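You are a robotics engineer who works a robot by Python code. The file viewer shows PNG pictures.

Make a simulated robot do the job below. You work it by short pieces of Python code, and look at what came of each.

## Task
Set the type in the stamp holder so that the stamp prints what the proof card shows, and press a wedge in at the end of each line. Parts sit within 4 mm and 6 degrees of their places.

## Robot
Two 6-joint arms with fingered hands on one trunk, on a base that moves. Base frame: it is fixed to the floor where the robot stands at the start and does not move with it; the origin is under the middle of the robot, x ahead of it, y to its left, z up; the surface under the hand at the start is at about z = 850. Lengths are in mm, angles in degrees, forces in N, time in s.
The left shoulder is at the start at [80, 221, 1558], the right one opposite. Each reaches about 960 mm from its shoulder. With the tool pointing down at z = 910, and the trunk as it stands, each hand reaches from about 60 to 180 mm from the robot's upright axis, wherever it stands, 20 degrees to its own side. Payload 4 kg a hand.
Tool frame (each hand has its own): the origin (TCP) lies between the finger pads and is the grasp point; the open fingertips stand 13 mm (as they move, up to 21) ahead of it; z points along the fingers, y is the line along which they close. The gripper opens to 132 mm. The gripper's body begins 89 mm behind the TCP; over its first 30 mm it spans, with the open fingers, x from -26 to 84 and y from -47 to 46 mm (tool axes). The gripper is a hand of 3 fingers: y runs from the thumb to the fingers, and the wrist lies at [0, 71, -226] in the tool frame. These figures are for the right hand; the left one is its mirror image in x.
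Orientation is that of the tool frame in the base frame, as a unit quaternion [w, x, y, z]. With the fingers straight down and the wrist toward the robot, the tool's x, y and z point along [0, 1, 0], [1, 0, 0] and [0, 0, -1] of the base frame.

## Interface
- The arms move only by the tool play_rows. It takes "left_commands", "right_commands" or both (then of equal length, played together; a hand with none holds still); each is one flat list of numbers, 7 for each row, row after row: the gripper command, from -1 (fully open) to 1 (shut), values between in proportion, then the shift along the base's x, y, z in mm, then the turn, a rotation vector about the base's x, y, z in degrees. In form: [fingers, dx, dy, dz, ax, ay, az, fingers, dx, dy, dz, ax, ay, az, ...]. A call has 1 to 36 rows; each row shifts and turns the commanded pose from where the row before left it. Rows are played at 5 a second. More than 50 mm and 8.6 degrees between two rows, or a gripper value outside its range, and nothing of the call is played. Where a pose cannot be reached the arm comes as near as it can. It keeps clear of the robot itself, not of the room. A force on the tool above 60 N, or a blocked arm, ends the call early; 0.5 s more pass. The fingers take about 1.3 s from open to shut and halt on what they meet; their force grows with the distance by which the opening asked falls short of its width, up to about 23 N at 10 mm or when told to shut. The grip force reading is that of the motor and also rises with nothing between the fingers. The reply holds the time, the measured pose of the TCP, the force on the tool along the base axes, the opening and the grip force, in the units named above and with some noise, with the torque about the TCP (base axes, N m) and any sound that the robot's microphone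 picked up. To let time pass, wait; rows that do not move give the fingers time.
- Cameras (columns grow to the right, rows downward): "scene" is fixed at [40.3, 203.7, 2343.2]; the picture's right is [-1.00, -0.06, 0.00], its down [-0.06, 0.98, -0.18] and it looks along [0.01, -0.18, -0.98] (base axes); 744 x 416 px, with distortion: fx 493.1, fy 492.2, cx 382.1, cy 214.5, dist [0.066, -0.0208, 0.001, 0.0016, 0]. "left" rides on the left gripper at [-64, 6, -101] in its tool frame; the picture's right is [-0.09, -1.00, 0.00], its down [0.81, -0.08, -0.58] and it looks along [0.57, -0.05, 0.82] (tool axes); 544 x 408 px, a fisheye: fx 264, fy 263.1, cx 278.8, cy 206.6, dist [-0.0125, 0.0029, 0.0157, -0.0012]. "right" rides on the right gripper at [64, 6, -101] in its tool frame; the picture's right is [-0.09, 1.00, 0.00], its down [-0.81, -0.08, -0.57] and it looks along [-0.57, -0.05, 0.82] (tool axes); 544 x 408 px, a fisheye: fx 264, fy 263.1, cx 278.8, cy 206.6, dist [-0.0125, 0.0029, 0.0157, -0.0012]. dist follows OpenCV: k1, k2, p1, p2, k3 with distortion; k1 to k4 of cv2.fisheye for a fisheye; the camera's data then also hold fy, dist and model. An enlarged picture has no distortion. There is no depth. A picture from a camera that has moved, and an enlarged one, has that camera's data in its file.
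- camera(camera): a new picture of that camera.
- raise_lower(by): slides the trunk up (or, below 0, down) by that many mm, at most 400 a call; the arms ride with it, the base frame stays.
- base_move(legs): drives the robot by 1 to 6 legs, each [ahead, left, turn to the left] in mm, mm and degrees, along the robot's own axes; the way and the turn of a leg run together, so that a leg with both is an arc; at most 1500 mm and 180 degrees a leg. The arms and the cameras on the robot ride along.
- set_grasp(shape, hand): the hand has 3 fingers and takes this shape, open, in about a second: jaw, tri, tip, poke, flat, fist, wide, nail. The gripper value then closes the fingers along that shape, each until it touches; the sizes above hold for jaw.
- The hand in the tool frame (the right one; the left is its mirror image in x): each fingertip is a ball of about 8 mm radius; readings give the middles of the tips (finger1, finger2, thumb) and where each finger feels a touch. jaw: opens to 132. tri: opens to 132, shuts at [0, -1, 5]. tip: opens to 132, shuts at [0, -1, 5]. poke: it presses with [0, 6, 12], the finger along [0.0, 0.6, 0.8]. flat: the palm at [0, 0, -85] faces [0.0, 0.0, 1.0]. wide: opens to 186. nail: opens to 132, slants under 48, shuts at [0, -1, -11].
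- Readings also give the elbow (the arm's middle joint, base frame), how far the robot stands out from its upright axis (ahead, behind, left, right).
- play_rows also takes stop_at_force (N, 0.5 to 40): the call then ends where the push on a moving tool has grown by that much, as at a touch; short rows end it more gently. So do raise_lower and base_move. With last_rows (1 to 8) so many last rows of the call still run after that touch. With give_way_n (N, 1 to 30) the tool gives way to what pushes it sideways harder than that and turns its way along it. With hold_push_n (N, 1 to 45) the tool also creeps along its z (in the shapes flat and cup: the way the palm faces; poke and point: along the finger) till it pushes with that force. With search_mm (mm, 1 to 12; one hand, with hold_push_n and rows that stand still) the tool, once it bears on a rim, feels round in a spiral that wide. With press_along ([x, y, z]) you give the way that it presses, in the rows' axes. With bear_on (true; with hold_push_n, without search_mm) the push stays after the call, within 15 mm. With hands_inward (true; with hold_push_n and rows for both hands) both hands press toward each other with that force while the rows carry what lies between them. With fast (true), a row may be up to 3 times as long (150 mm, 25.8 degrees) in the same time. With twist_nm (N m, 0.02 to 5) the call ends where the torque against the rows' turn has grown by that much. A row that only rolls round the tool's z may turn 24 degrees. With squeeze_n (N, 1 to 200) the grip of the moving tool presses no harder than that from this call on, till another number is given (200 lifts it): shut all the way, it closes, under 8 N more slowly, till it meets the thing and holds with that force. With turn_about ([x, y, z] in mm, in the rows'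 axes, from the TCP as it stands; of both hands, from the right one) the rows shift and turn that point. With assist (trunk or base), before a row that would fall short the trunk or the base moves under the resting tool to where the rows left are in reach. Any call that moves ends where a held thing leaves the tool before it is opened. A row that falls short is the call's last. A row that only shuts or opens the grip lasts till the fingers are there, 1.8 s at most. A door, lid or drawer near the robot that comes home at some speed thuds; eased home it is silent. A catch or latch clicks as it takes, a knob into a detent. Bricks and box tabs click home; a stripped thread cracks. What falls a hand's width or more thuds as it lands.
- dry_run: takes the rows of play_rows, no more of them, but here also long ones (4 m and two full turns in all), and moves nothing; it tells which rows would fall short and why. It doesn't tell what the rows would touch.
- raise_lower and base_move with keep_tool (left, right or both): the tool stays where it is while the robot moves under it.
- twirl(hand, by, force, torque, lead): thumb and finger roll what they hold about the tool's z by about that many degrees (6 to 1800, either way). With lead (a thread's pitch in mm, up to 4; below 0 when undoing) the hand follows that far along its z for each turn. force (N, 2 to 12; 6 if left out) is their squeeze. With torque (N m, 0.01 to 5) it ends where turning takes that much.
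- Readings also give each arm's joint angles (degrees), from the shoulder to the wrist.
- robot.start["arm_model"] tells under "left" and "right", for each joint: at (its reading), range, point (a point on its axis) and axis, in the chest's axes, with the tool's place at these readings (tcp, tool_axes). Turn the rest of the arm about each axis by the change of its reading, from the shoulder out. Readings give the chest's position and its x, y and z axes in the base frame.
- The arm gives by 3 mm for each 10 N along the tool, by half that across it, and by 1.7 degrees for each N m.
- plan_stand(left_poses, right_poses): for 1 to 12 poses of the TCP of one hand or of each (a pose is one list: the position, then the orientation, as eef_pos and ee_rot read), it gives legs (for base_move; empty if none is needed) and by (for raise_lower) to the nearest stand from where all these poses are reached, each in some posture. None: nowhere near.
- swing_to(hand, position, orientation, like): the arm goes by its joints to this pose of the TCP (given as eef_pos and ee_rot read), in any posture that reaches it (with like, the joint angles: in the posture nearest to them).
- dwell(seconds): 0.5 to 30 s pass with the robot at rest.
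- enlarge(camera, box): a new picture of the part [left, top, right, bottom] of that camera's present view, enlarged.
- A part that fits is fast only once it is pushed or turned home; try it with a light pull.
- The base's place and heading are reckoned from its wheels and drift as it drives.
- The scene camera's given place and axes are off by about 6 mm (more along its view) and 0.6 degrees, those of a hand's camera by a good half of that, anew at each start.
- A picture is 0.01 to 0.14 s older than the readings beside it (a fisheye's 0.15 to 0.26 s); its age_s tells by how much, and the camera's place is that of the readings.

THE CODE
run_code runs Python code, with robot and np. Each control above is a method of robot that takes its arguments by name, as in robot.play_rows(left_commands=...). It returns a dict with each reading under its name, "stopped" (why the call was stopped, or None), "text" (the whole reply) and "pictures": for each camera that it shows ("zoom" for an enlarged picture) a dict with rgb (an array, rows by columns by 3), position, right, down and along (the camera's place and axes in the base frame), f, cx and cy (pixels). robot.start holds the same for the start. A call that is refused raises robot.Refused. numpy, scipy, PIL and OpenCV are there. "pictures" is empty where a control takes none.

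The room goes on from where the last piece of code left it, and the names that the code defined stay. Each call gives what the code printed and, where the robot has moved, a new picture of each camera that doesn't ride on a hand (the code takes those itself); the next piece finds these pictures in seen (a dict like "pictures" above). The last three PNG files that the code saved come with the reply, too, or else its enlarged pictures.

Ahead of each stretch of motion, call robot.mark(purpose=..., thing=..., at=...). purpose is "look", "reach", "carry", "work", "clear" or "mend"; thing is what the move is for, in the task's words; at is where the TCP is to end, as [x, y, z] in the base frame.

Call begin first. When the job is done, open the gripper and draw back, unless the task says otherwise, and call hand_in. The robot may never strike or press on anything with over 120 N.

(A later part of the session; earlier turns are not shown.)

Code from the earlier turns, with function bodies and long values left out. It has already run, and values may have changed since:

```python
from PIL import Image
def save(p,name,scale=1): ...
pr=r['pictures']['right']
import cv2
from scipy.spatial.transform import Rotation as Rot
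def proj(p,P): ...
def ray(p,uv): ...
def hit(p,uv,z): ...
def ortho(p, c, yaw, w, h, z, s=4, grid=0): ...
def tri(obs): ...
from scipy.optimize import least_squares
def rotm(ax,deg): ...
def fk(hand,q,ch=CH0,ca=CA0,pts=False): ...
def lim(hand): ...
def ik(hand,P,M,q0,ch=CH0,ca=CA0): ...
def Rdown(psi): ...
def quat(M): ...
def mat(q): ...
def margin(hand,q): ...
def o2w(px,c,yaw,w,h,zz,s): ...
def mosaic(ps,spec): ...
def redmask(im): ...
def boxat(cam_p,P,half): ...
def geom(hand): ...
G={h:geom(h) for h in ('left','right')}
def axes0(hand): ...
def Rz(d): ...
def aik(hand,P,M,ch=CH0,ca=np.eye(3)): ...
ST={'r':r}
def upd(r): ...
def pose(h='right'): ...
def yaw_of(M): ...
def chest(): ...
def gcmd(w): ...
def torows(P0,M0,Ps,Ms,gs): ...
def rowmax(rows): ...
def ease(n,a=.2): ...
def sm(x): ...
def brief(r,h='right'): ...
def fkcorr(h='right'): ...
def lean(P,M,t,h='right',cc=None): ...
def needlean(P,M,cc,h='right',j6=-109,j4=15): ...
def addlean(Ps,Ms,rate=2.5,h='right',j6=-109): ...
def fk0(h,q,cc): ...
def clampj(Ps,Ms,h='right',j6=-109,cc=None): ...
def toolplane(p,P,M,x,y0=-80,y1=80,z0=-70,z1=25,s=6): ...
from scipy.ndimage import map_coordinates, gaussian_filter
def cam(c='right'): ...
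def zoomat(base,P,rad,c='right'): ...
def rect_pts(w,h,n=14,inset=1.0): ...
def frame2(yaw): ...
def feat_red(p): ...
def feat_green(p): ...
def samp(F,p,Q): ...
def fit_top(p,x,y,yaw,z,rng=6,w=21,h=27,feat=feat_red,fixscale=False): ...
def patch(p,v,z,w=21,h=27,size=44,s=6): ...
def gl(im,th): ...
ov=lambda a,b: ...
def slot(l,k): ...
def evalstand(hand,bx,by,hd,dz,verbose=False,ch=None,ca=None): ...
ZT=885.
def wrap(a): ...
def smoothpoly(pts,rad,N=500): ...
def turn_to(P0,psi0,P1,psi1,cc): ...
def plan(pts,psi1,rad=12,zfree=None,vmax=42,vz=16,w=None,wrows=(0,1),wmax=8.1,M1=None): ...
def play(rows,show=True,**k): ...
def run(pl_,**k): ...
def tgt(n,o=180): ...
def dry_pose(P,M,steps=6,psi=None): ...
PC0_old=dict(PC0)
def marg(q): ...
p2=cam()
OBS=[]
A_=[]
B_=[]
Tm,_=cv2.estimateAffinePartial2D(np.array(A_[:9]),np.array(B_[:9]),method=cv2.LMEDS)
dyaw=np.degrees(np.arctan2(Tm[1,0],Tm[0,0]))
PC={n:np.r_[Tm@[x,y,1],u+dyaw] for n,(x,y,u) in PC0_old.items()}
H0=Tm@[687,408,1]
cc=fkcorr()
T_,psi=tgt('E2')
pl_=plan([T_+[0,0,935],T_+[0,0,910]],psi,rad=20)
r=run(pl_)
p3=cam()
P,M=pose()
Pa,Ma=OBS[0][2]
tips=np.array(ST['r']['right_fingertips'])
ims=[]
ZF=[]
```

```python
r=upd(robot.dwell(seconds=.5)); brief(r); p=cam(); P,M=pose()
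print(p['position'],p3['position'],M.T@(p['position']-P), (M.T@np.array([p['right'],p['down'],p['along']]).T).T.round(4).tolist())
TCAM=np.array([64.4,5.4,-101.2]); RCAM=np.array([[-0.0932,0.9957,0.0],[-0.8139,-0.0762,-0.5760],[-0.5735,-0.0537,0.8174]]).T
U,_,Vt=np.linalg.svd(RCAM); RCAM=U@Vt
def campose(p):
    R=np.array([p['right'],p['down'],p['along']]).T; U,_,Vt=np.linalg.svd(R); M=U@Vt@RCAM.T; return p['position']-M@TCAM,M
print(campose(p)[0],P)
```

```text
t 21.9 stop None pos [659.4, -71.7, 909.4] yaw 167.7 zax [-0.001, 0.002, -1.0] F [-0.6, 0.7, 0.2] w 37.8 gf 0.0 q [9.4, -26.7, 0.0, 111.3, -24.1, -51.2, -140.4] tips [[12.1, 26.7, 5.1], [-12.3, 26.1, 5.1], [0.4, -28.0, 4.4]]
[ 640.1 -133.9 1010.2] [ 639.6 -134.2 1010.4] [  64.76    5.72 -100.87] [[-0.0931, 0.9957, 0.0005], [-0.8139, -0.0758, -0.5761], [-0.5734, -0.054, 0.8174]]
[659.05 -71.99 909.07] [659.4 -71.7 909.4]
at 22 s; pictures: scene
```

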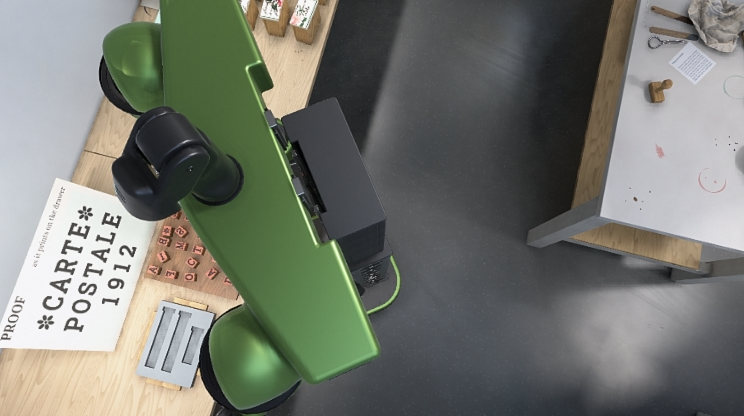

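```python
def lin(P1,psi1=None,n=None,w=None,g=None,step=10,M1=None):
    P0,M0=pose(); P1=np.array(P1,float)
    if M1 is None: M1=M0 if psi1 is None else Rdown(psi1)
    rv=Rot.from_matrix(M1@M0.T).as_rotvec(); n=n or max(1,int(np.ceil(max(np.linalg.norm(P1-P0)/step,np.degrees(np.linalg.norm(rv))/6))))
    s=ease(n,.3) if n>2 else np.arange(1,n+1)/n
    gg=g if g is not None else (ST['g'] if w is None else gcmd(w))
    return torows(P0,M0,[P0+(P1-P0)*a for a in s],[Rot.from_rotvec(rv*a).as_matrix()@M0 for a in s],[gg]*n)
def see(n,p=None,z=None,rng=4,rad=20,**k):
    p=p or cam(); x,y,u=PC[n][:3]; z=z or ZT
    zz=zoomat(p,[x,y,z],rad); v,sc_=fit_top(zz,x,y,u,z,rng=rng,**k); return v,sc_,zz
def intool(v,z):
    P,M=pose(); return M.T@(np.array([v[0],v[1],z])-P), wrap(v[2]-yaw_of(M))
v,sc_,zz=see('E2'); print(v,sc_); PC['E2']=v[:3]
psi=v[2]+180; Mg=Rdown(psi); Pg=np.array([v[0],v[1],885.])-Mg@[0.7,0.8,0]
r=play(lin(Pg,psi,n=4,w=34),stop_at_force=4); print(Pg)
p4=cam(); v,sc_,zz=see('E2',p4); print(v,sc_,intool(v,ZT)); OBS.append(('E2',zz,pose(),v))
zg=robot.enlarge(camera='right',box=[200,110,380,260])['pictures']['zoom']; save(zg,'a.png',2)
```

```text
[658.1  -73.26 -12.33   1.01] 44.36085716082521
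t 23.9 stop stopped in row 4 (right hand): the force on the tool changed by as much as was asked; the commanded pose now lies on the row's line, as far along as the tool got pos [659.6, -72.3, 885.9] yaw 167.7 zax [-0.004, 0.002, -1.0] F [-0.6, 0.2, 0.2] w 34.2 gf 0.1 q [9.5, -25.7, 0.0, 106.6, -25.3, -47.9, -138.6] tips [[11.5, 25.6, 5.4], [-12.6, 25.1, 4.9], [-0.3, -25.9, 3.8]]
[659.03 -72.75 885.  ]
[657.74 -73.78 -12.3    1.01] 43.69549426620449 (array([1.85, 1.5 , 0.9 ]), np.float64(-179.9622617974626))
at 24 s; pictures: scene, a.png
```

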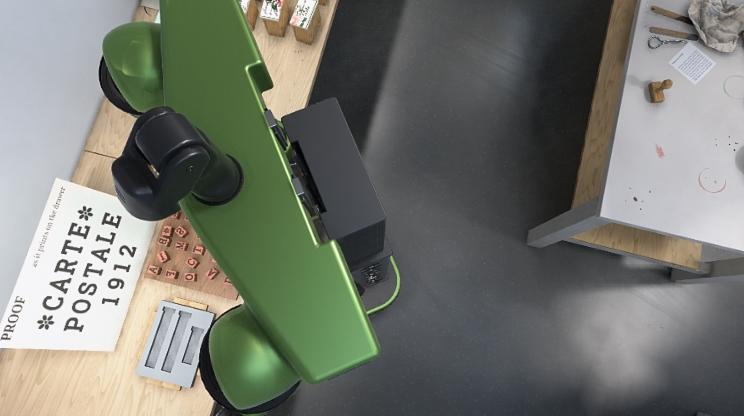

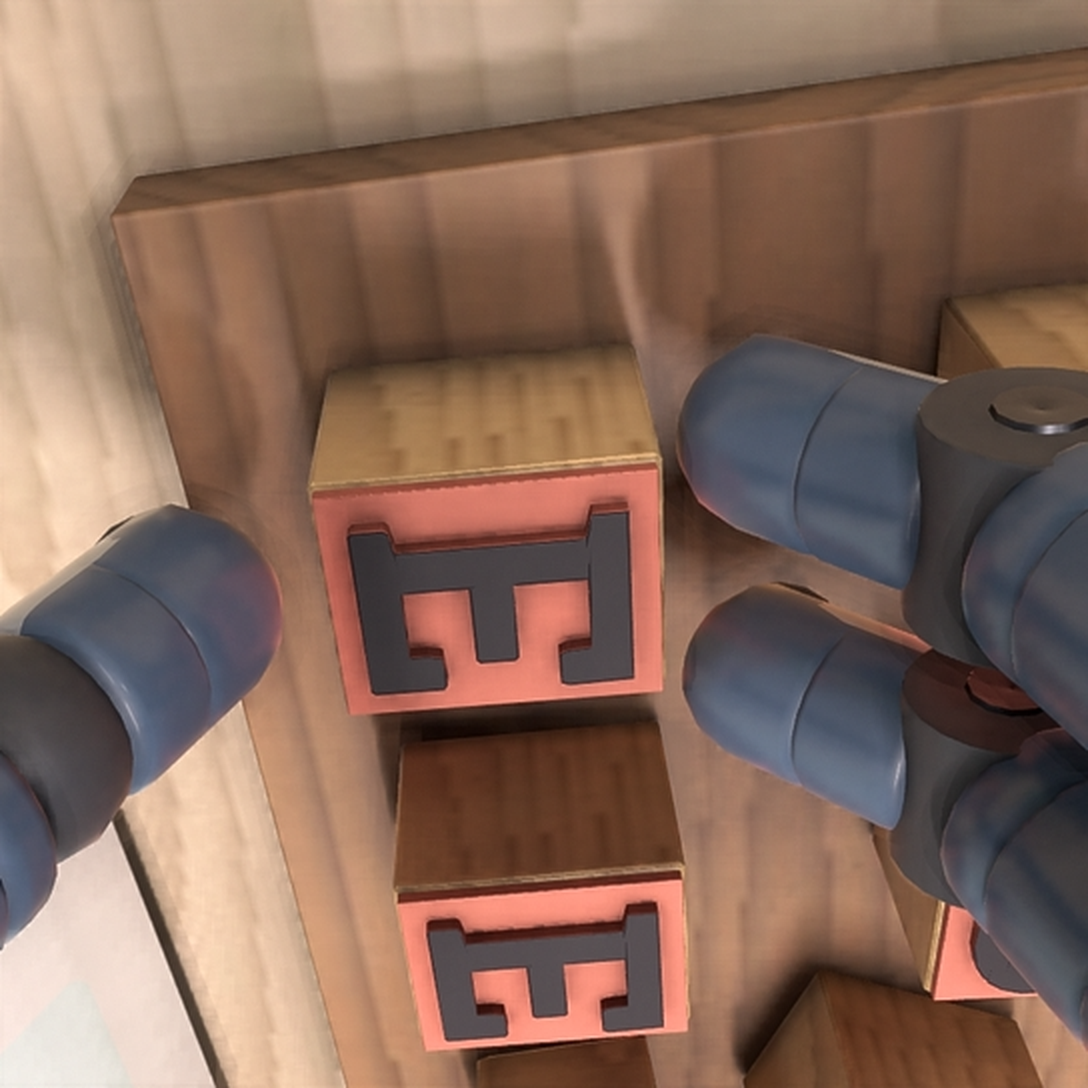

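```python
print(r['text'])
zg2=robot.enlarge(camera='right',box=[310,100,450,270])['pictures']['zoom']; save(zg2,'a.png',2)
for n in ('R','Fb','E1'):
    v,sc_,zz=see(n,p4); print(n,v,sc_,PC[n],intool(v,ZT))
P,M=pose(); im=ortho(p4,PC['R'][:2],PC['R'][2],70,90,ZT,s=8).copy(); cv2.rectangle(im,(int(24.5*8),int(31.5*8)),(int(45.5*8),int(58.5*8)),(0,255,0),1); Image.fromarray(im).save('b.png')
```

```text
time: 23.9
left_eef_pos: [414.2, 528.6, 1040.8]
left_ee_rot: [0.182, 0.419, 0.818, 0.35]
left_contact_force: [-0.6, -0.8, 0.5]
left_moment: [0.0, -0.02, 0.01]
left_grip_width: 132.1
left_grasp_force: 0.0
left_shape: jaw
left_fingertips: [[-11.6, 74.3, 4.7], [12.2, 74.0, 5.0], [0.1, -75.4, 4.1]]
left_joint angles: [29.5, -23.8, 0.0, 128.2, 2.5, -98.4, -20.4]
left_elbow: [134.1, 175.3, 1200.9]
right_eef_pos: [659.6, -72.3, 885.9]
right_ee_rot: [-0.001, -0.627, 0.779, 0.002]
right_contact_force: [-0.6, 0.2, 0.2]
right_moment: [0.03, 0.04, -0.03]
right_grip_width: 34.2
right_grasp_force: 0.1
right_shape: tip
right_fingertips: [[11.5, 25.6, 5.4], [-12.6, 25.1, 4.9], [-0.3, -25.9, 3.8]]
right_touch: [[11.4, 43.9, -3.0], -, -]
right_joint angles: [9.5, -25.7, 0.0, 106.6, -25.3, -47.9, -138.6]
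right_elbow: [273.2, -158.0, 1204.2]
right joints allow a turn about the tool's z of: [110.0, -10.0]
trunk travel left (down, up): [-811.0, 29.0]
robot x, y, heading: [226.7, 43.7, 27.0]
stands out: [457.0, 290.0, 385.0, 370.0]
chest position: [225.5, 43.3, 1558.5]
chest axes: [[0.8916, 0.4528, -0.0006], [-0.4528, 0.8916, 0.0001], [0.0006, 0.0002, 1.0]]
stopped in row 4 (right hand): the force on the tool changed by as much as was asked; the commanded pose now lies on the row's line, as far along as the tool got
R [602.63 -64.32 -11.59   1.02] 16.188074248047442 [606.45 -63.35  -9.61] (array([ 4.38, 57.35,  1.15]), np.float64(-179.24982360041187))
Fb [555.08 -55.65  -6.78   1.04] 29.358146238570328 [554.9  -54.01  -6.71] (array([  6.07, 105.66,   1.36]), np.float64(-174.43634155493865))
E1 [665.55 -30.9  -11.33   1.01] 45.00144108415104 [665.73 -30.14 -11.31] (array([-41.71,   3.03,   0.95]), np.float64(-178.9905977411521))
at 24 s; pictures: a.png, b.png
```

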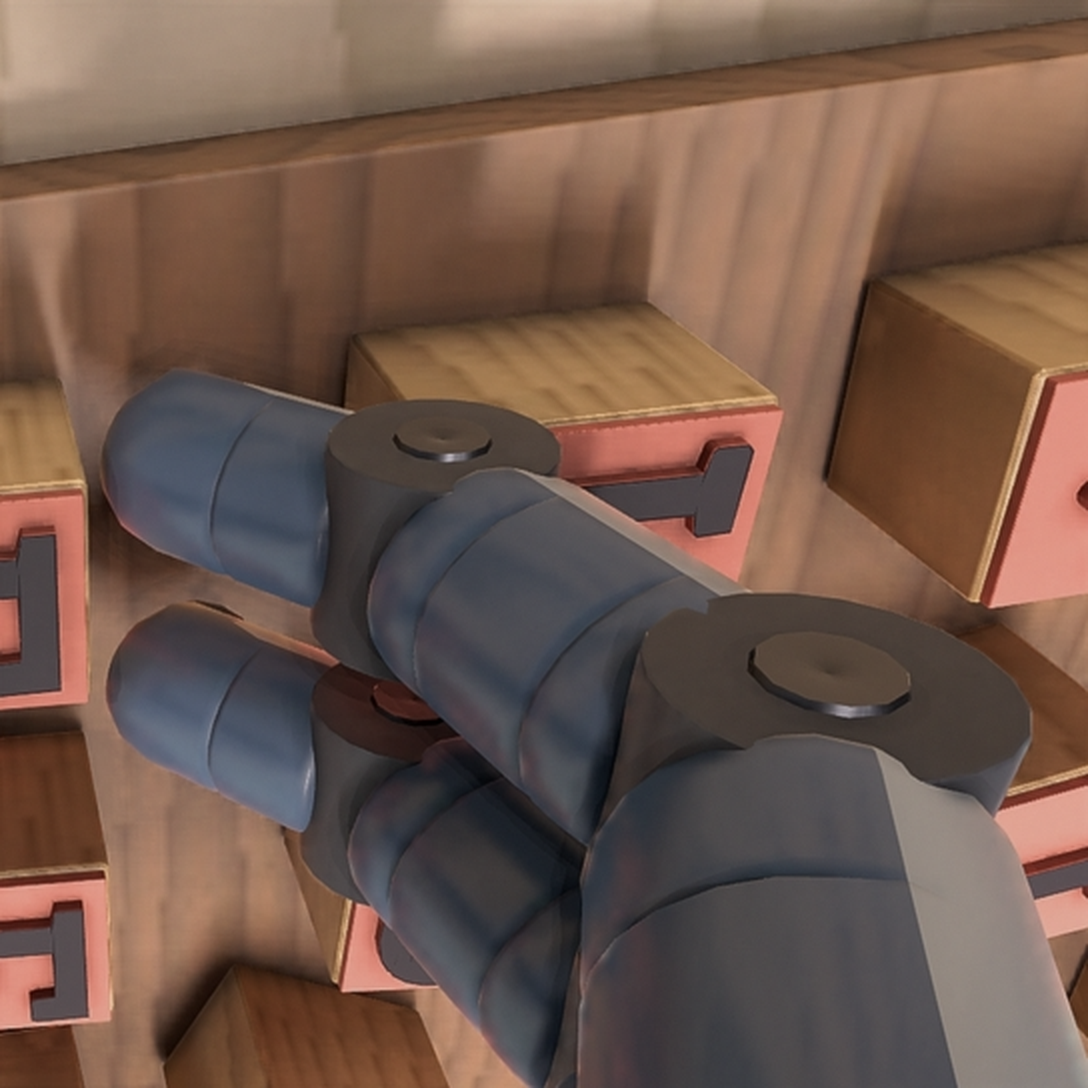

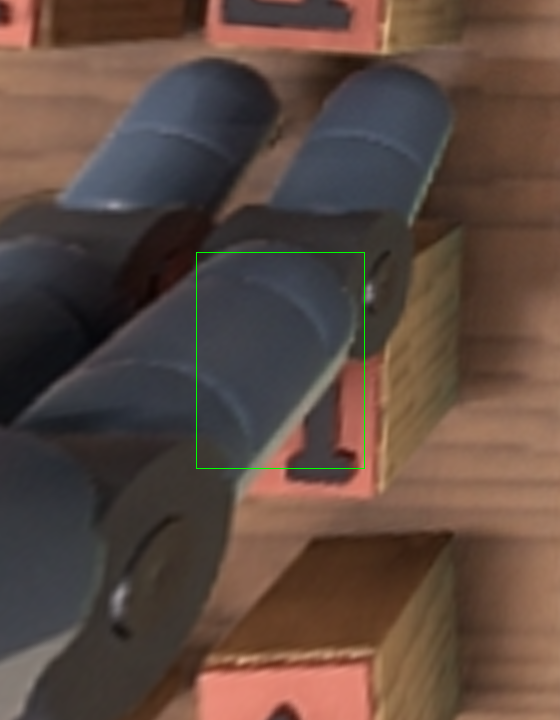

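```python
def tipdir(p,P,M,t,side,rad=8):
    X=P+M@t; d=X-p['position']; D=np.linalg.norm(d); d/=D
    ax=M@np.array([0,-side*.55,.83]); a=ax-d*(ax@d); a/=np.linalg.norm(a); b=np.cross(d,a)
    f=p['rgb'].astype(float); F=gaussian_filter(f[...,0],.7); R=[]
    for th in np.radians(np.arange(-95,96,6)):
        rr=np.arange(5,12,.05); u=np.cos(th)*a+np.sin(th)*b
        Q=p['position']+D*d+rr[:,None]*u; g=np.gradient(gaussian_filter(samp(F,p,Q),2)); R.append(Q[g.argmax()]-p['position'])
    R=np.array(R); R/=np.linalg.norm(R,axis=1,keepdims=True); return R@M  # rays in tool axes
SETS=[]
r0=robot.start; P00=np.array(r0['right_eef_pos']); M00=mat(r0['right_ee_rot']); t0_=np.array(r0['right_fingertips'])
for i,sd in ((0,1),(2,-1)):
    Pq,Mq=campose(pr); SETS.append((i,t0_[i],tipdir(pr,Pq,Mq,t0_[i],sd)))
for i,sd in ((0,1),(1,1),(2,-1)):
    Pq,Mq=campose(ZF[i]); SETS.append((i,tips[i],tipdir(ZF[i],Pq,Mq,tips[i],sd)))
t4=np.array(ST['r']['right_fingertips'])
for i,sd in ((0,1),(1,1),(2,-1)):
    Pq,Mq=campose(zg); SETS.append((i,t4[i],tipdir(zg,Pq,Mq,t4[i],sd)))
for i,t,R in SETS:
    def e(v):
        c=t+[v[0],v[1],0]-TCAM; return np.linalg.norm(np.cross(R,c),axis=1)-v[2]
    o=least_squares(e,[0,0,8],loss='soft_l1',f_scale=.2); print(i,t,'offset x,y, radius',o.x,'rms',np.std(o.fun).round(2))
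def e(v): return np.concatenate([np.linalg.norm(np.cross(R,t-(TCAM+v[:3])),axis=1)-v[3+(i==2)] for i,t,R in SETS])
o=least_squares(e,[0,0,0,8,8],loss='soft_l1',f_scale=.3); print('camera offset, radii',o.x,np.std(o.fun))
# heights of the type, tray and table from vertical edges
def vert(p,ut,ub,ztop):
    X=hit(p,[np.array(ut)/2],ztop)[0]; d=ray(p,[np.array(ub)/2])[0]; t=((X-p['position'])[:2]@d[:2])/(d[:2]@d[:2]); return (p['position']+t*d)[2]
zb=vert(zg,(311,485),(328,375),884); print('foot',zb,vert(zg,(659,452),(636,346),884),'table',vert(zg,(114,216),(134,178),zb))
```

```text
0 [12.2 73.9  4.5] offset x,y, radius [-1.02 -0.55  8.34] rms 0.55
2 [ -1.1 -75.7   4.3] offset x,y, radius [-0.05 -0.36 10.2 ] rms 0.6
0 [12.1 26.7  5.1] offset x,y, radius [-0.68 -0.1   7.78] rms 0.43
1 [-12.3  26.1   5.1] offset x,y, radius [0.72 0.88 8.12] rms 0.65
2 [  0.4 -28.    4.4] offset x,y, radius [-0.78  0.32  9.15] rms 0.09
0 [11.5 25.6  5.4] offset x,y, radius [ 0.02 -1.15  7.47] rms 0.84
1 [-12.6  25.1   4.9] offset x,y, radius [0.86 0.27 7.96] rms 0.18
2 [ -0.3 -25.9   3.8] offset x,y, radius [ 0.38 -0.33  9.07] rms 0.15
camera offset, radii [ 1.04  0.1  -2.04  7.69  8.98] 0.8616980556509454
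foot 862.7402867213843 862.947453411944 table 852.3360852063568
at 24 s; pictures: none, as the robot has not moved
```

```python
PC['R']=np.array([602.6,-64.3,-11.6])
v,sc_,zz=see('E2',p4); PC['E2']=v[:3]; psi=v[2]+180; Mg=Rdown(psi); Pg=np.array([v[0],v[1],888.8])-Mg@[-0.9,0.3,0]
rows=lin(Pg,psi,n=1)+[1,0,0,0,0,0,0]
r=play(rows,squeeze_n=8); print(Pg); print([l for l in r['text'].split('\n') if 'touch' in l or 'grasp' in l or 'sound' in l])
p5=cam(); v,sc_,zz=see('E2',p5); print(v,sc_,intool(v,ZT))
zg=robot.enlarge(camera='right',box=[200,110,380,260])['pictures']['zoom']; save(zg,'a.png',2)
```

```text
t 25.2 stop None pos [657.6, -74.7, 890.2] yaw 167.6 zax [0.007, -0.005, -1.0] F [-0.1, 0.2, -0.6] w 24.4 gf 7.8 q [9.5, -26.4, 0.0, 107.4, -26.1, -47.7, -138.2] tips [[12.7, 18.8, 4.6], [-11.6, 19.9, 4.7], [0.3, -21.4, 3.2]]
[657.84 -74.75 888.8 ]
['left_grasp_force: 0.1', 'right_grasp_force: 7.8', 'right_touch: [[11.2, 12.6, 3.8], [-11.2, 14.0, 4.7], [0.3, -13.9, 3.9]]']
[659.13 -73.28 -10.27   1.02] 46.20957632952315 (array([-1.74, -1.14,  5.2 ]), np.float64(-177.845336276751))
at 25 s; pictures: scene, a.png
```

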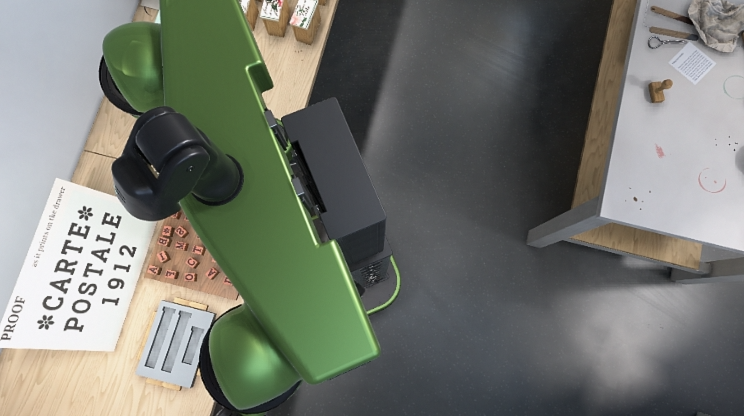

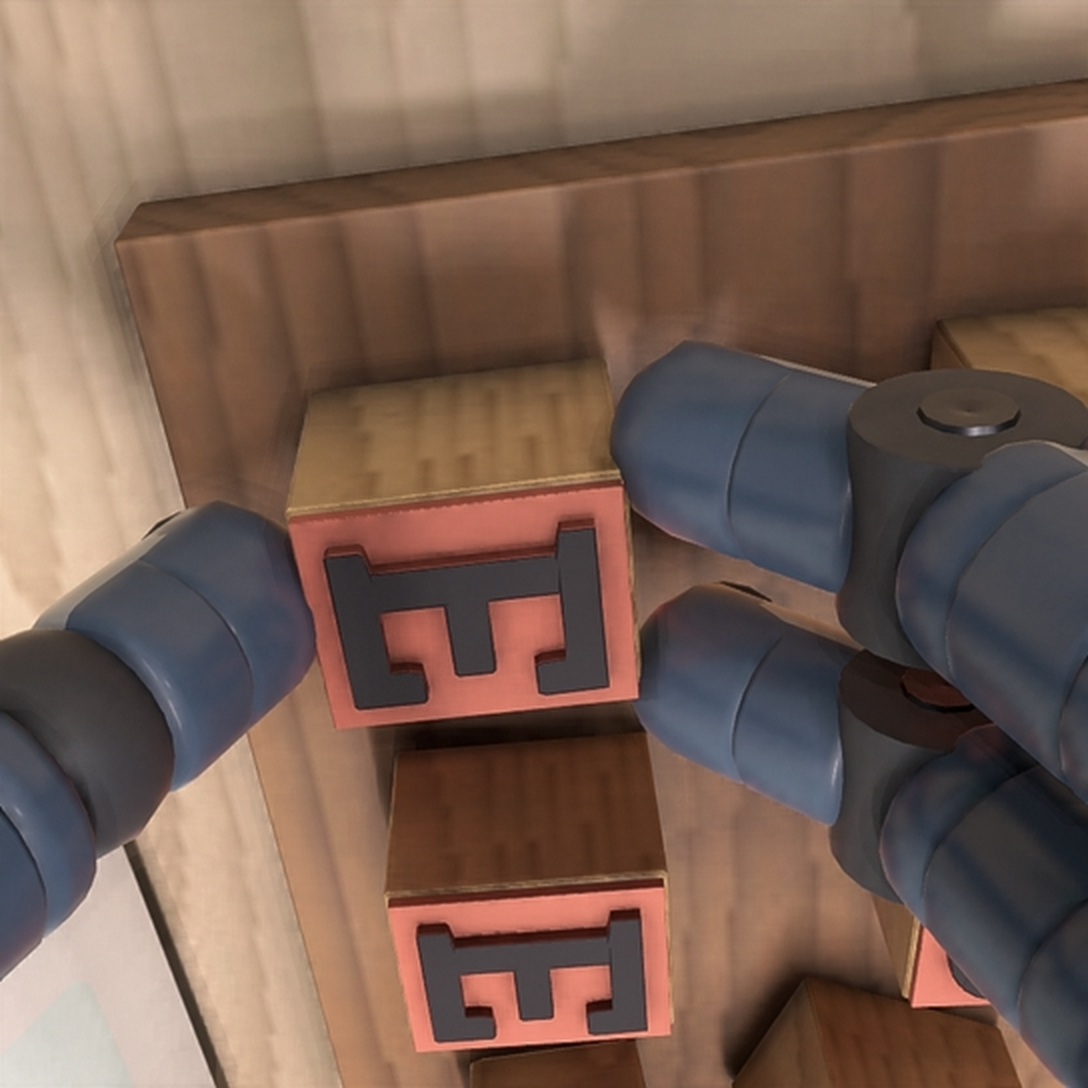

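```python
UP=np.array([np.cos(np.radians(-10.4)),np.sin(np.radians(-10.4))]); RT=np.array([UP[1],-UP[0]])
S_=np.r_[slot(1,0)+RT*6,0]; print(S_)
robot.mark(purpose='carry',thing='type E',at=[float(S_[0]),float(S_[1]),890.])
P,M=pose()
pl_=plan([[P[0],P[1],932],S_+[0,0,932],S_+[0,0,912]],169.6,rad=[(12,50),(60,14)]); print(pl_['n'],pl_['Ps'].round(0).tolist())
r=run(pl_); print([l for l in r['text'].split('\n') if 'right_touch' in l]); p6=cam(); save(p6,'a.png',2)
zg=robot.enlarge(camera='right',box=[170,50,400,270])['pictures']['zoom']; save(zg,'b.png',2)
```

```text
[614.32 400.28   0.  ]
16 [[658.0, -75.0, 896.0], [658.0, -75.0, 912.0], [657.0, -69.0, 927.0], [654.0, -31.0, 932.0], [650.0, 10.0, 932.0], [646.0, 52.0, 932.0], [642.0, 93.0, 932.0], [639.0, 134.0, 932.0], [635.0, 175.0, 932.0], [631.0, 216.0, 932.0], [627.0, 257.0, 932.0], [624.0, 298.0, 932.0], [620.0, 339.0, 932.0], [616.0, 380.0, 930.0], [614.0, 400.0, 918.0], [614.0, 400.0, 912.0]]
t 28.9 stop None pos [613.2, 398.7, 912.2] yaw 169.4 zax [-0.004, -0.001, -1.0] F [-0.2, -0.5, -0.1] w 24.1 gf 7.8 q [-47.6, 30.9, 0.0, 45.4, -41.0, -76.3, -84.9] tips [[12.7, 18.8, 4.6], [-11.6, 19.9, 4.7], [0.3, -21.4, 3.2]]
['right_touch: [[10.6, 13.1, 5.7], [-10.3, 14.0, 5.5], [0.8, -14.5, 4.5]]']
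at 29 s; pictures: scene, a.png, b.png
```

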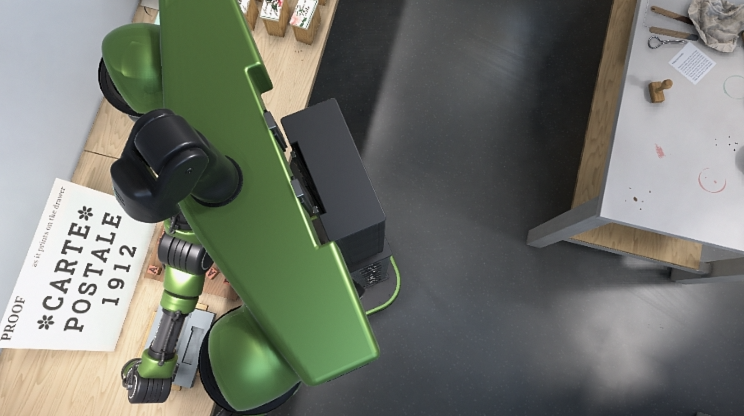

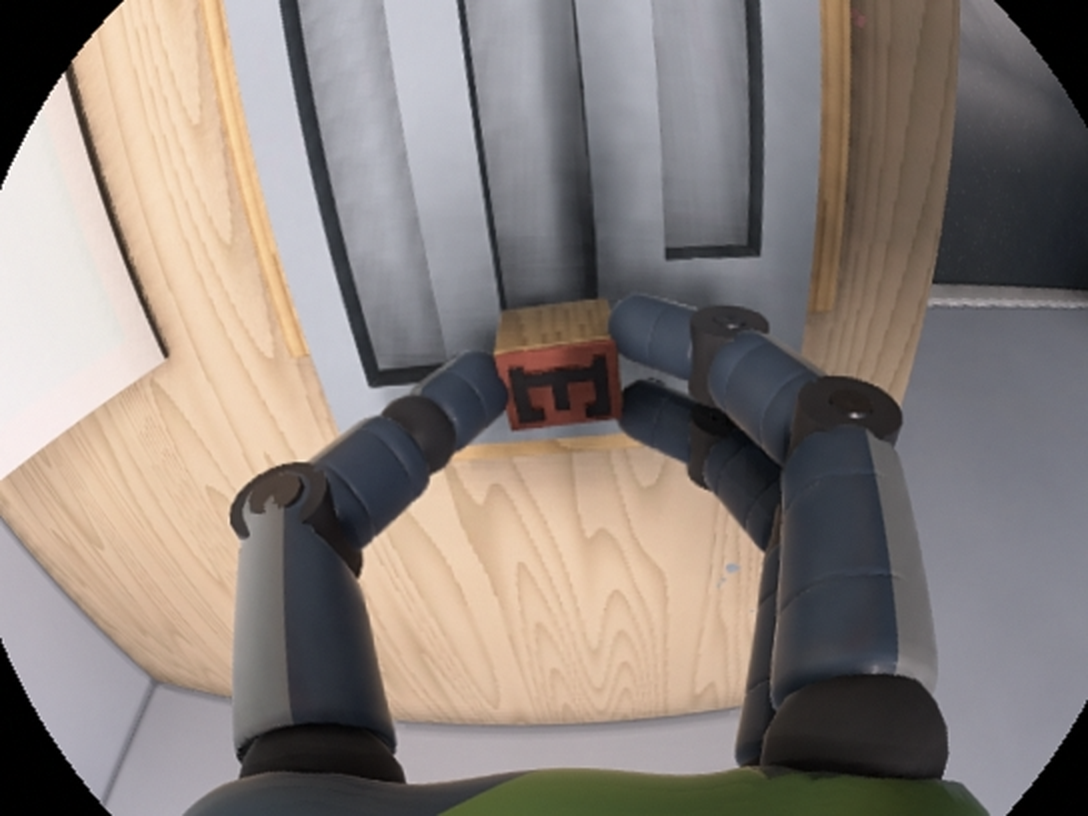

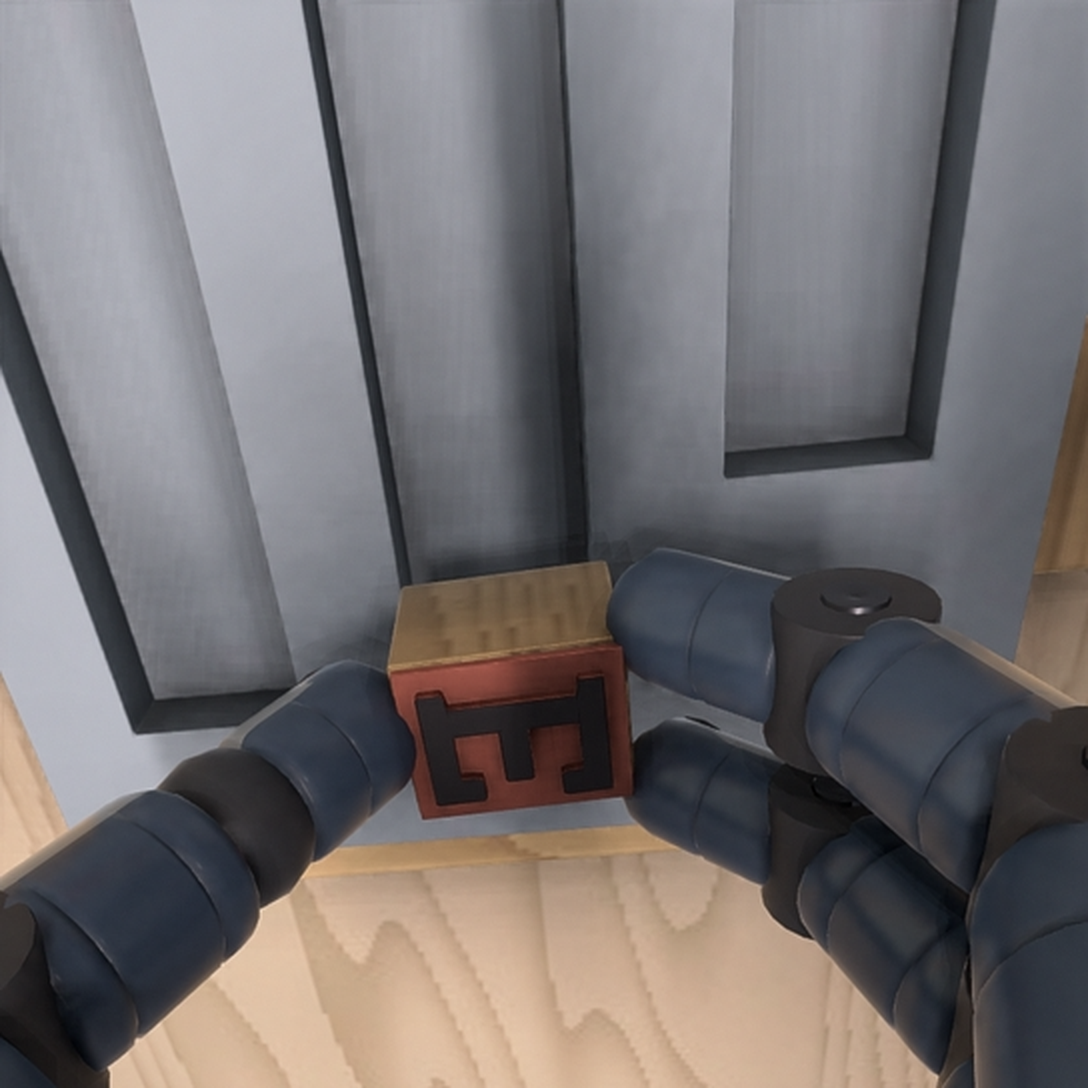

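```python
def seg(a,b,n,ins=1.):
    a=np.array(a,float); b=np.array(b,float); t=(b-a)/np.linalg.norm(b-a); return np.linspace(a+t*ins,b-t*ins,n)
def feats(p):
    f=gaussian_filter(p['rgb'].astype(float),(.8,.8,0))+4
    return {'red':(f[...,0]-f[...,1])/(f[...,0]+f[...,1]),'warm':(f[...,0]-f[...,2])/(f[...,0]+f[...,2]),'lum':np.log(f.mean(2)),'green':(f[...,1]-f[...,0])/(f[...,0]+f[...,1])}
def edgefit(views,model,v0,ranges,prior=None,scale=None):
    # model(v,k) -> list of (points, outward normals, feature, sign, min contrast); sign +1: feature higher inside
    v=np.array(v0,float); Fs=[feats(p) for p in views]
    for R in ranges:
        tg=[]
        for k,(p,F) in enumerate(zip(views,Fs)):
            H,W=p['rgb'].shape[:2]
            for e,(Q,N,ft,sg,thr) in enumerate(model(v,k)):
                tdir=Q[-1]-Q[0]; u=proj(p,Q); t=proj(p,Q+tdir/np.linalg.norm(tdir)*.1)-u; t/=np.linalg.norm(t,axis=1,keepdims=True); n=np.stack([-t[:,1],t[:,0]],1)
                o=proj(p,Q+np.array(N)*.1)-u; n*=np.sign((o*n).sum(1))[:,None]
                pm=p['f']/np.abs((Q-p['position'])@p['along']) if 'model' not in p else p['f']/np.linalg.norm(Q-p['position'],axis=1)
                s_=np.arange(-R*pm.mean()-2,R*pm.mean()+2.01,.25); X=u[:,None]+s_[None,:,None]*n[:,None]
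                val=map_coordinates(F[ft],[X[...,1],X[...,0]],order=1,mode='nearest'); g=val[:,:-10]-val[:,10:]; sc=s_[5:-5]
                g=np.abs(g) if sg==0 else g*sg; j=(g*np.exp(-.5*(sc/(R*pm.mean()*1.2))**2)).argmax(1); gm=g[np.arange(len(j)),j]
                ok=(gm>thr)&(u[:,0]>4)&(u[:,0]<W-4)&(u[:,1]>4)&(u[:,1]<H-4)
                tg.append((k,e,ok,u+sc[j][:,None]*n,n,pm))
        def res(v):
            ms=[model(v,k) for k in range(len(views))]
            r_=[(((proj(views[k],ms[k][e][0])-T)*n).sum(1)/pm)[ok] for k,e,ok,T,n,pm in tg]
            if prior is not None: r_.append(prior(v))
            return np.concatenate(r_)
        o=least_squares(res,v,loss='cauchy',f_scale=max(.12,R/6),x_scale=scale if scale is not None else 1.); v=o.x
    return v,dict(n=len(o.fun),med=float(np.median(np.abs(o.fun))),cnt=[int(t[2].sum()) for t in tg])
def overlay(p,edges,sc=2):
    im=cv2.resize(p['rgb'],None,fx=sc,fy=sc,interpolation=cv2.INTER_CUBIC)
    for E in edges:
        for q in proj(p,E[0]): 
            if abs(q).max()<5000: cv2.circle(im,(int(round((q[0]+.5)*sc-.5)),int(round((q[1]+.5)*sc-.5))),1,(0,255,0),-1)
    return im
DIM=dict(a=10.6,b=13.6,A=11.,B=14.,t=1.2,h=22.3)
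def piece_edges(C,R,d=DIM):
    # frame: x toward the camera side, y along the pinch, z down; origin in the middle of the red face
    a,b,A,B,t,h=[d[k] for k in 'abABth']
    L=[(seg([a,-b,t],[a,b,t],14),[1,0,0],'red',1,.03),(seg([-a,-b,0],[-a,b,0],14),[-1,0,0],'red',1,.04),
       (seg([-a,b,0],[a,b,0],12),[0,1,0],'red',1,.04),(seg([-a,-b,0],[a,-b,0],12),[0,-1,0],'red',1,.04),
       (seg([A,-B,h],[A,B,h],14),[1,0,0],'warm',0,.04),(seg([A,B,t+8],[A,B,h],10),[0,1,0],'warm',0,.04),(seg([A,-B,t],[A,-B,h],12),[0,-1,0],'warm',0,.04)]
    return [(C+Q@R.T,R@np.array(N,float),f,s_,th) for Q,N,f,s_,th in L]
def inhand(p,v0=(-1,-1,4.5,0,0,0),d=DIM,ranges=(2.5,1.5,.8,.5)):
    P,M=campose(p)
    def model(v,k): return piece_edges(P+M@v[:3],M@Rot.from_rotvec(np.radians(v[3:])).as_matrix(),d)
    v,info=edgefit([p],model,v0,ranges); return v,info,model(v,0)
def zoomhand(): return robot.enlarge(camera='right',box=[225,128,335,238])['pictures']['zoom']
zh6=zoomhand(); vh,info,E=inhand(zh6,(-1,-1,5,0,0,-2)); print(vh,info); Image.fromarray(overlay(zh6,E)).save('a.png')
# holder: frame origin at the closed end of line 1, u along the line to the wedge end, v up
def holder_edges(v,lines=(0,1,2),floor=True):
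    x,y,zt,yaw,pitch,wd,dep,L,u3,L3=v[:10]; B=frame2(yaw); O=np.array([x,y,zt]); T=lambda Q:O+Q[:,:2]@B+Q[:,2:]*[0,0,1]; out=[]
    for l in lines:
        c=-pitch*l; u0=u3 if l==2 else 0; u1=u0+(L3 if l==2 else L)
        for sg in (1,-1): out.append((T(seg([u0,c+sg*wd/2,0],[u1,c+sg*wd/2,0],30,2)),B[1]*sg,'lum',-1,.03))
        out.append((T(seg([u0,c-wd/2,0],[u0,c+wd/2,0],12)),-B[0],'lum',-1,.1))
        if floor:
            out.append((T(seg([u0,c-wd/2,-dep],[u0,c+wd/2,-dep],12,3)),-B[0],'lum',1,.1))
            if l!=1:
                sg=1 if l==0 else -1; out.append((T(seg([u0,c+sg*wd/2,-dep],[u1,c+sg*wd/2,-dep],20,3)),B[1]*sg,'lum',1,.1))
    return out
print(hit(zg,np.array([[135,735],[725,477],[932,458]])/2,868))
Image.fromarray(ortho(p6,H0+RT*50-UP*48,-10.4,160,170,868,s=6,grid=10)).save('b.png'); print(H0)
```

```text
[-0.56  0.15  1.12  1.4   2.15 -2.36] {'n': 84, 'med': 0.06458675868311438, 'cnt': [14, 14, 12, 9, 14, 9, 12]}
[[681.72 406.81 868.  ]
 [578.95 390.45 868.  ]
 [550.07 395.84 868.  ]]
[664.9  408.28]
at 29 s; pictures: a.png, b.png
```

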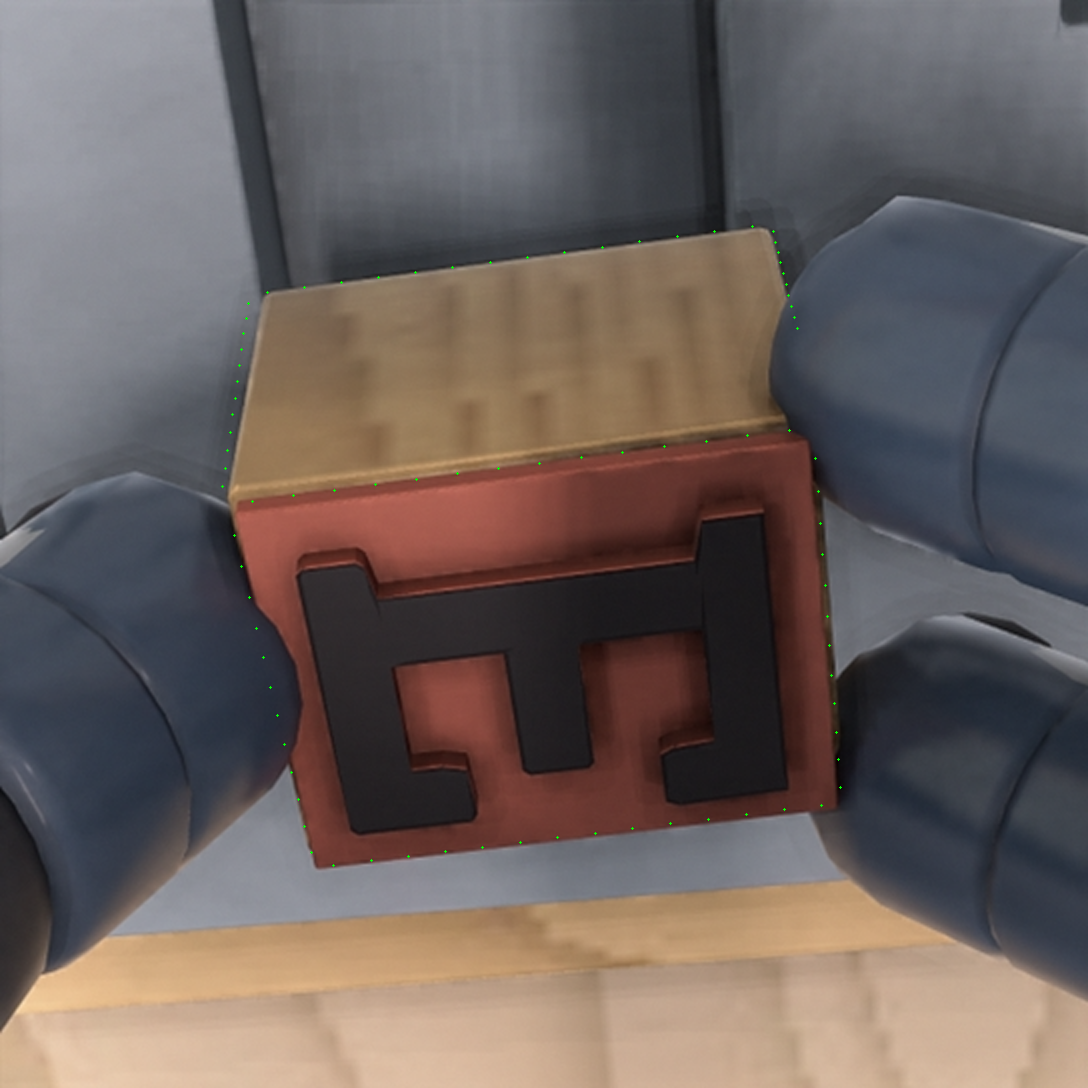

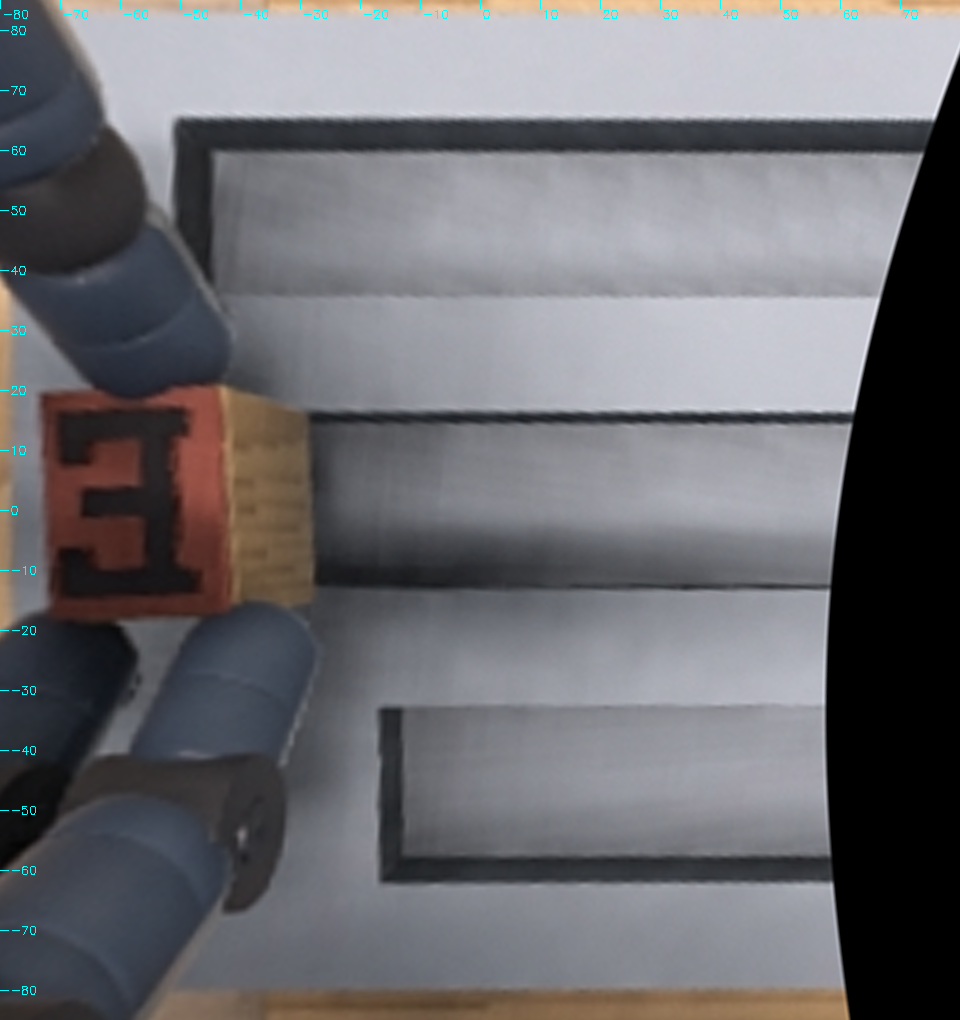

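```python
def piece_edges(C,R,d=DIM,bg=True):
    a,b,A,B,t,h=[d[k] for k in 'abABth']
    L=[(seg([a,-b,t],[a,b,t],14),[1,0,0],'red',1,.03),(seg([-a,-b,0],[-a,b,0],14),[-1,0,0],'red',1,.04),
       (seg([A,-B,h],[A,B,h],14),[1,0,0],'warm' if bg else 'lum',0,.03),(seg([A-.3,B,t+9],[A-.3,B,h],10),[0,1,0],'warm' if bg else 'lum',0,.03),(seg([A-.3,-B,t],[A-.3,-B,h],12),[0,-1,0],'warm' if bg else 'lum',0,.03)]
    if bg: L+=[(seg([-A,B,t+.3],[A-3,B,t+.3],12),[0,1,0],'warm',1,.04),(seg([-A,-B,t+.3],[A,-B,t+.3],14),[0,-1,0],'warm',1,.04)]
    else: L+=[(seg([-a,b,0],[a,b,0],12),[0,1,0],'red',1,.04),(seg([-a,-b,0],[a,-b,0],12),[0,-1,0],'red',1,.04)]
    return [(C+Q@R.T,R@np.array(N,float),f,s_,th) for Q,N,f,s_,th in L]
for o in [o for o in OBS if o[0] in('E2','E1')][-3:]:
    zz=o[1]; v=o[3]
    def model(w,k): return piece_edges(np.array([w[0],w[1],ZT]),Rdown(w[2]),dict(a=w[3],b=w[4],A=w[3]+.35,B=w[5],t=1.2,h=w[6]),bg=False)
    w,info=edgefit([zz],model,[v[0],v[1],v[2]+180,10.6,13.6,13.9,22.3],(1,.6,.4)); print(o[0],w,info)
Image.fromarray(overlay(zz,model(w,0))).save('a.png')
zw=robot.enlarge(camera='right',box=[130,0,420,230])['pictures']['zoom']
hv0=np.array([*(H0+UP*2.4-RT*1),869.5,-10.4,48.4,29.1,10,157.5,34,90.5])
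def hmodel(w,k): return holder_edges(np.r_[w[:7],157.5,w[7],90.5])
w,info=edgefit([zw],hmodel,np.r_[hv0[:7],34],(2,1.2,.7),prior=lambda w:np.array([(w[4]-48.4)*30])); print(w,info); HV=np.r_[w[:7],157.5,w[7],90.5]
Image.fromarray(overlay(zw,hmodel(w,0))).save('b.png')
w2,info=edgefit([p6,p2],hmodel,w,(2,1.5)); print(w2,info)
```

```text
E2 [658.01 -73.31 167.57  10.65  13.58  14.    24.23] {'n': 88, 'med': 0.01125971851332196, 'cnt': [14, 14, 14, 10, 12, 12, 12]}
E1 [665.73 -30.63 168.53  10.71  13.59  14.02  24.4 ] {'n': 86, 'med': 0.017119121821443997, 'cnt': [14, 12, 14, 10, 12, 12, 12]}
E2 [657.8  -73.69 167.68  10.77  13.66  14.05  24.35] {'n': 87, 'med': 0.01717261156517483, 'cnt': [14, 13, 14, 10, 12, 12, 12]}
[666.62 408.45 869.19 -10.41  48.4   29.25  11.57  33.99] {'n': 245, 'med': 0.056699595576716916, 'cnt': [26, 26, 9, 12, 18, 23, 23, 0, 3, 30, 30, 12, 12, 20]}
[665.05 406.26 872.61 -10.42  47.22  28.47  10.41  33.2 ] {'n': 486, 'med': 0.1588813103236031, 'cnt': [23, 21, 9, 12, 15, 20, 18, 0, 10, 23, 24, 12, 12, 16, 29, 30, 12, 12, 2, 29, 30, 12, 12, 30, 30, 12, 12, 19]}
at 29 s; pictures: a.png, b.png
```

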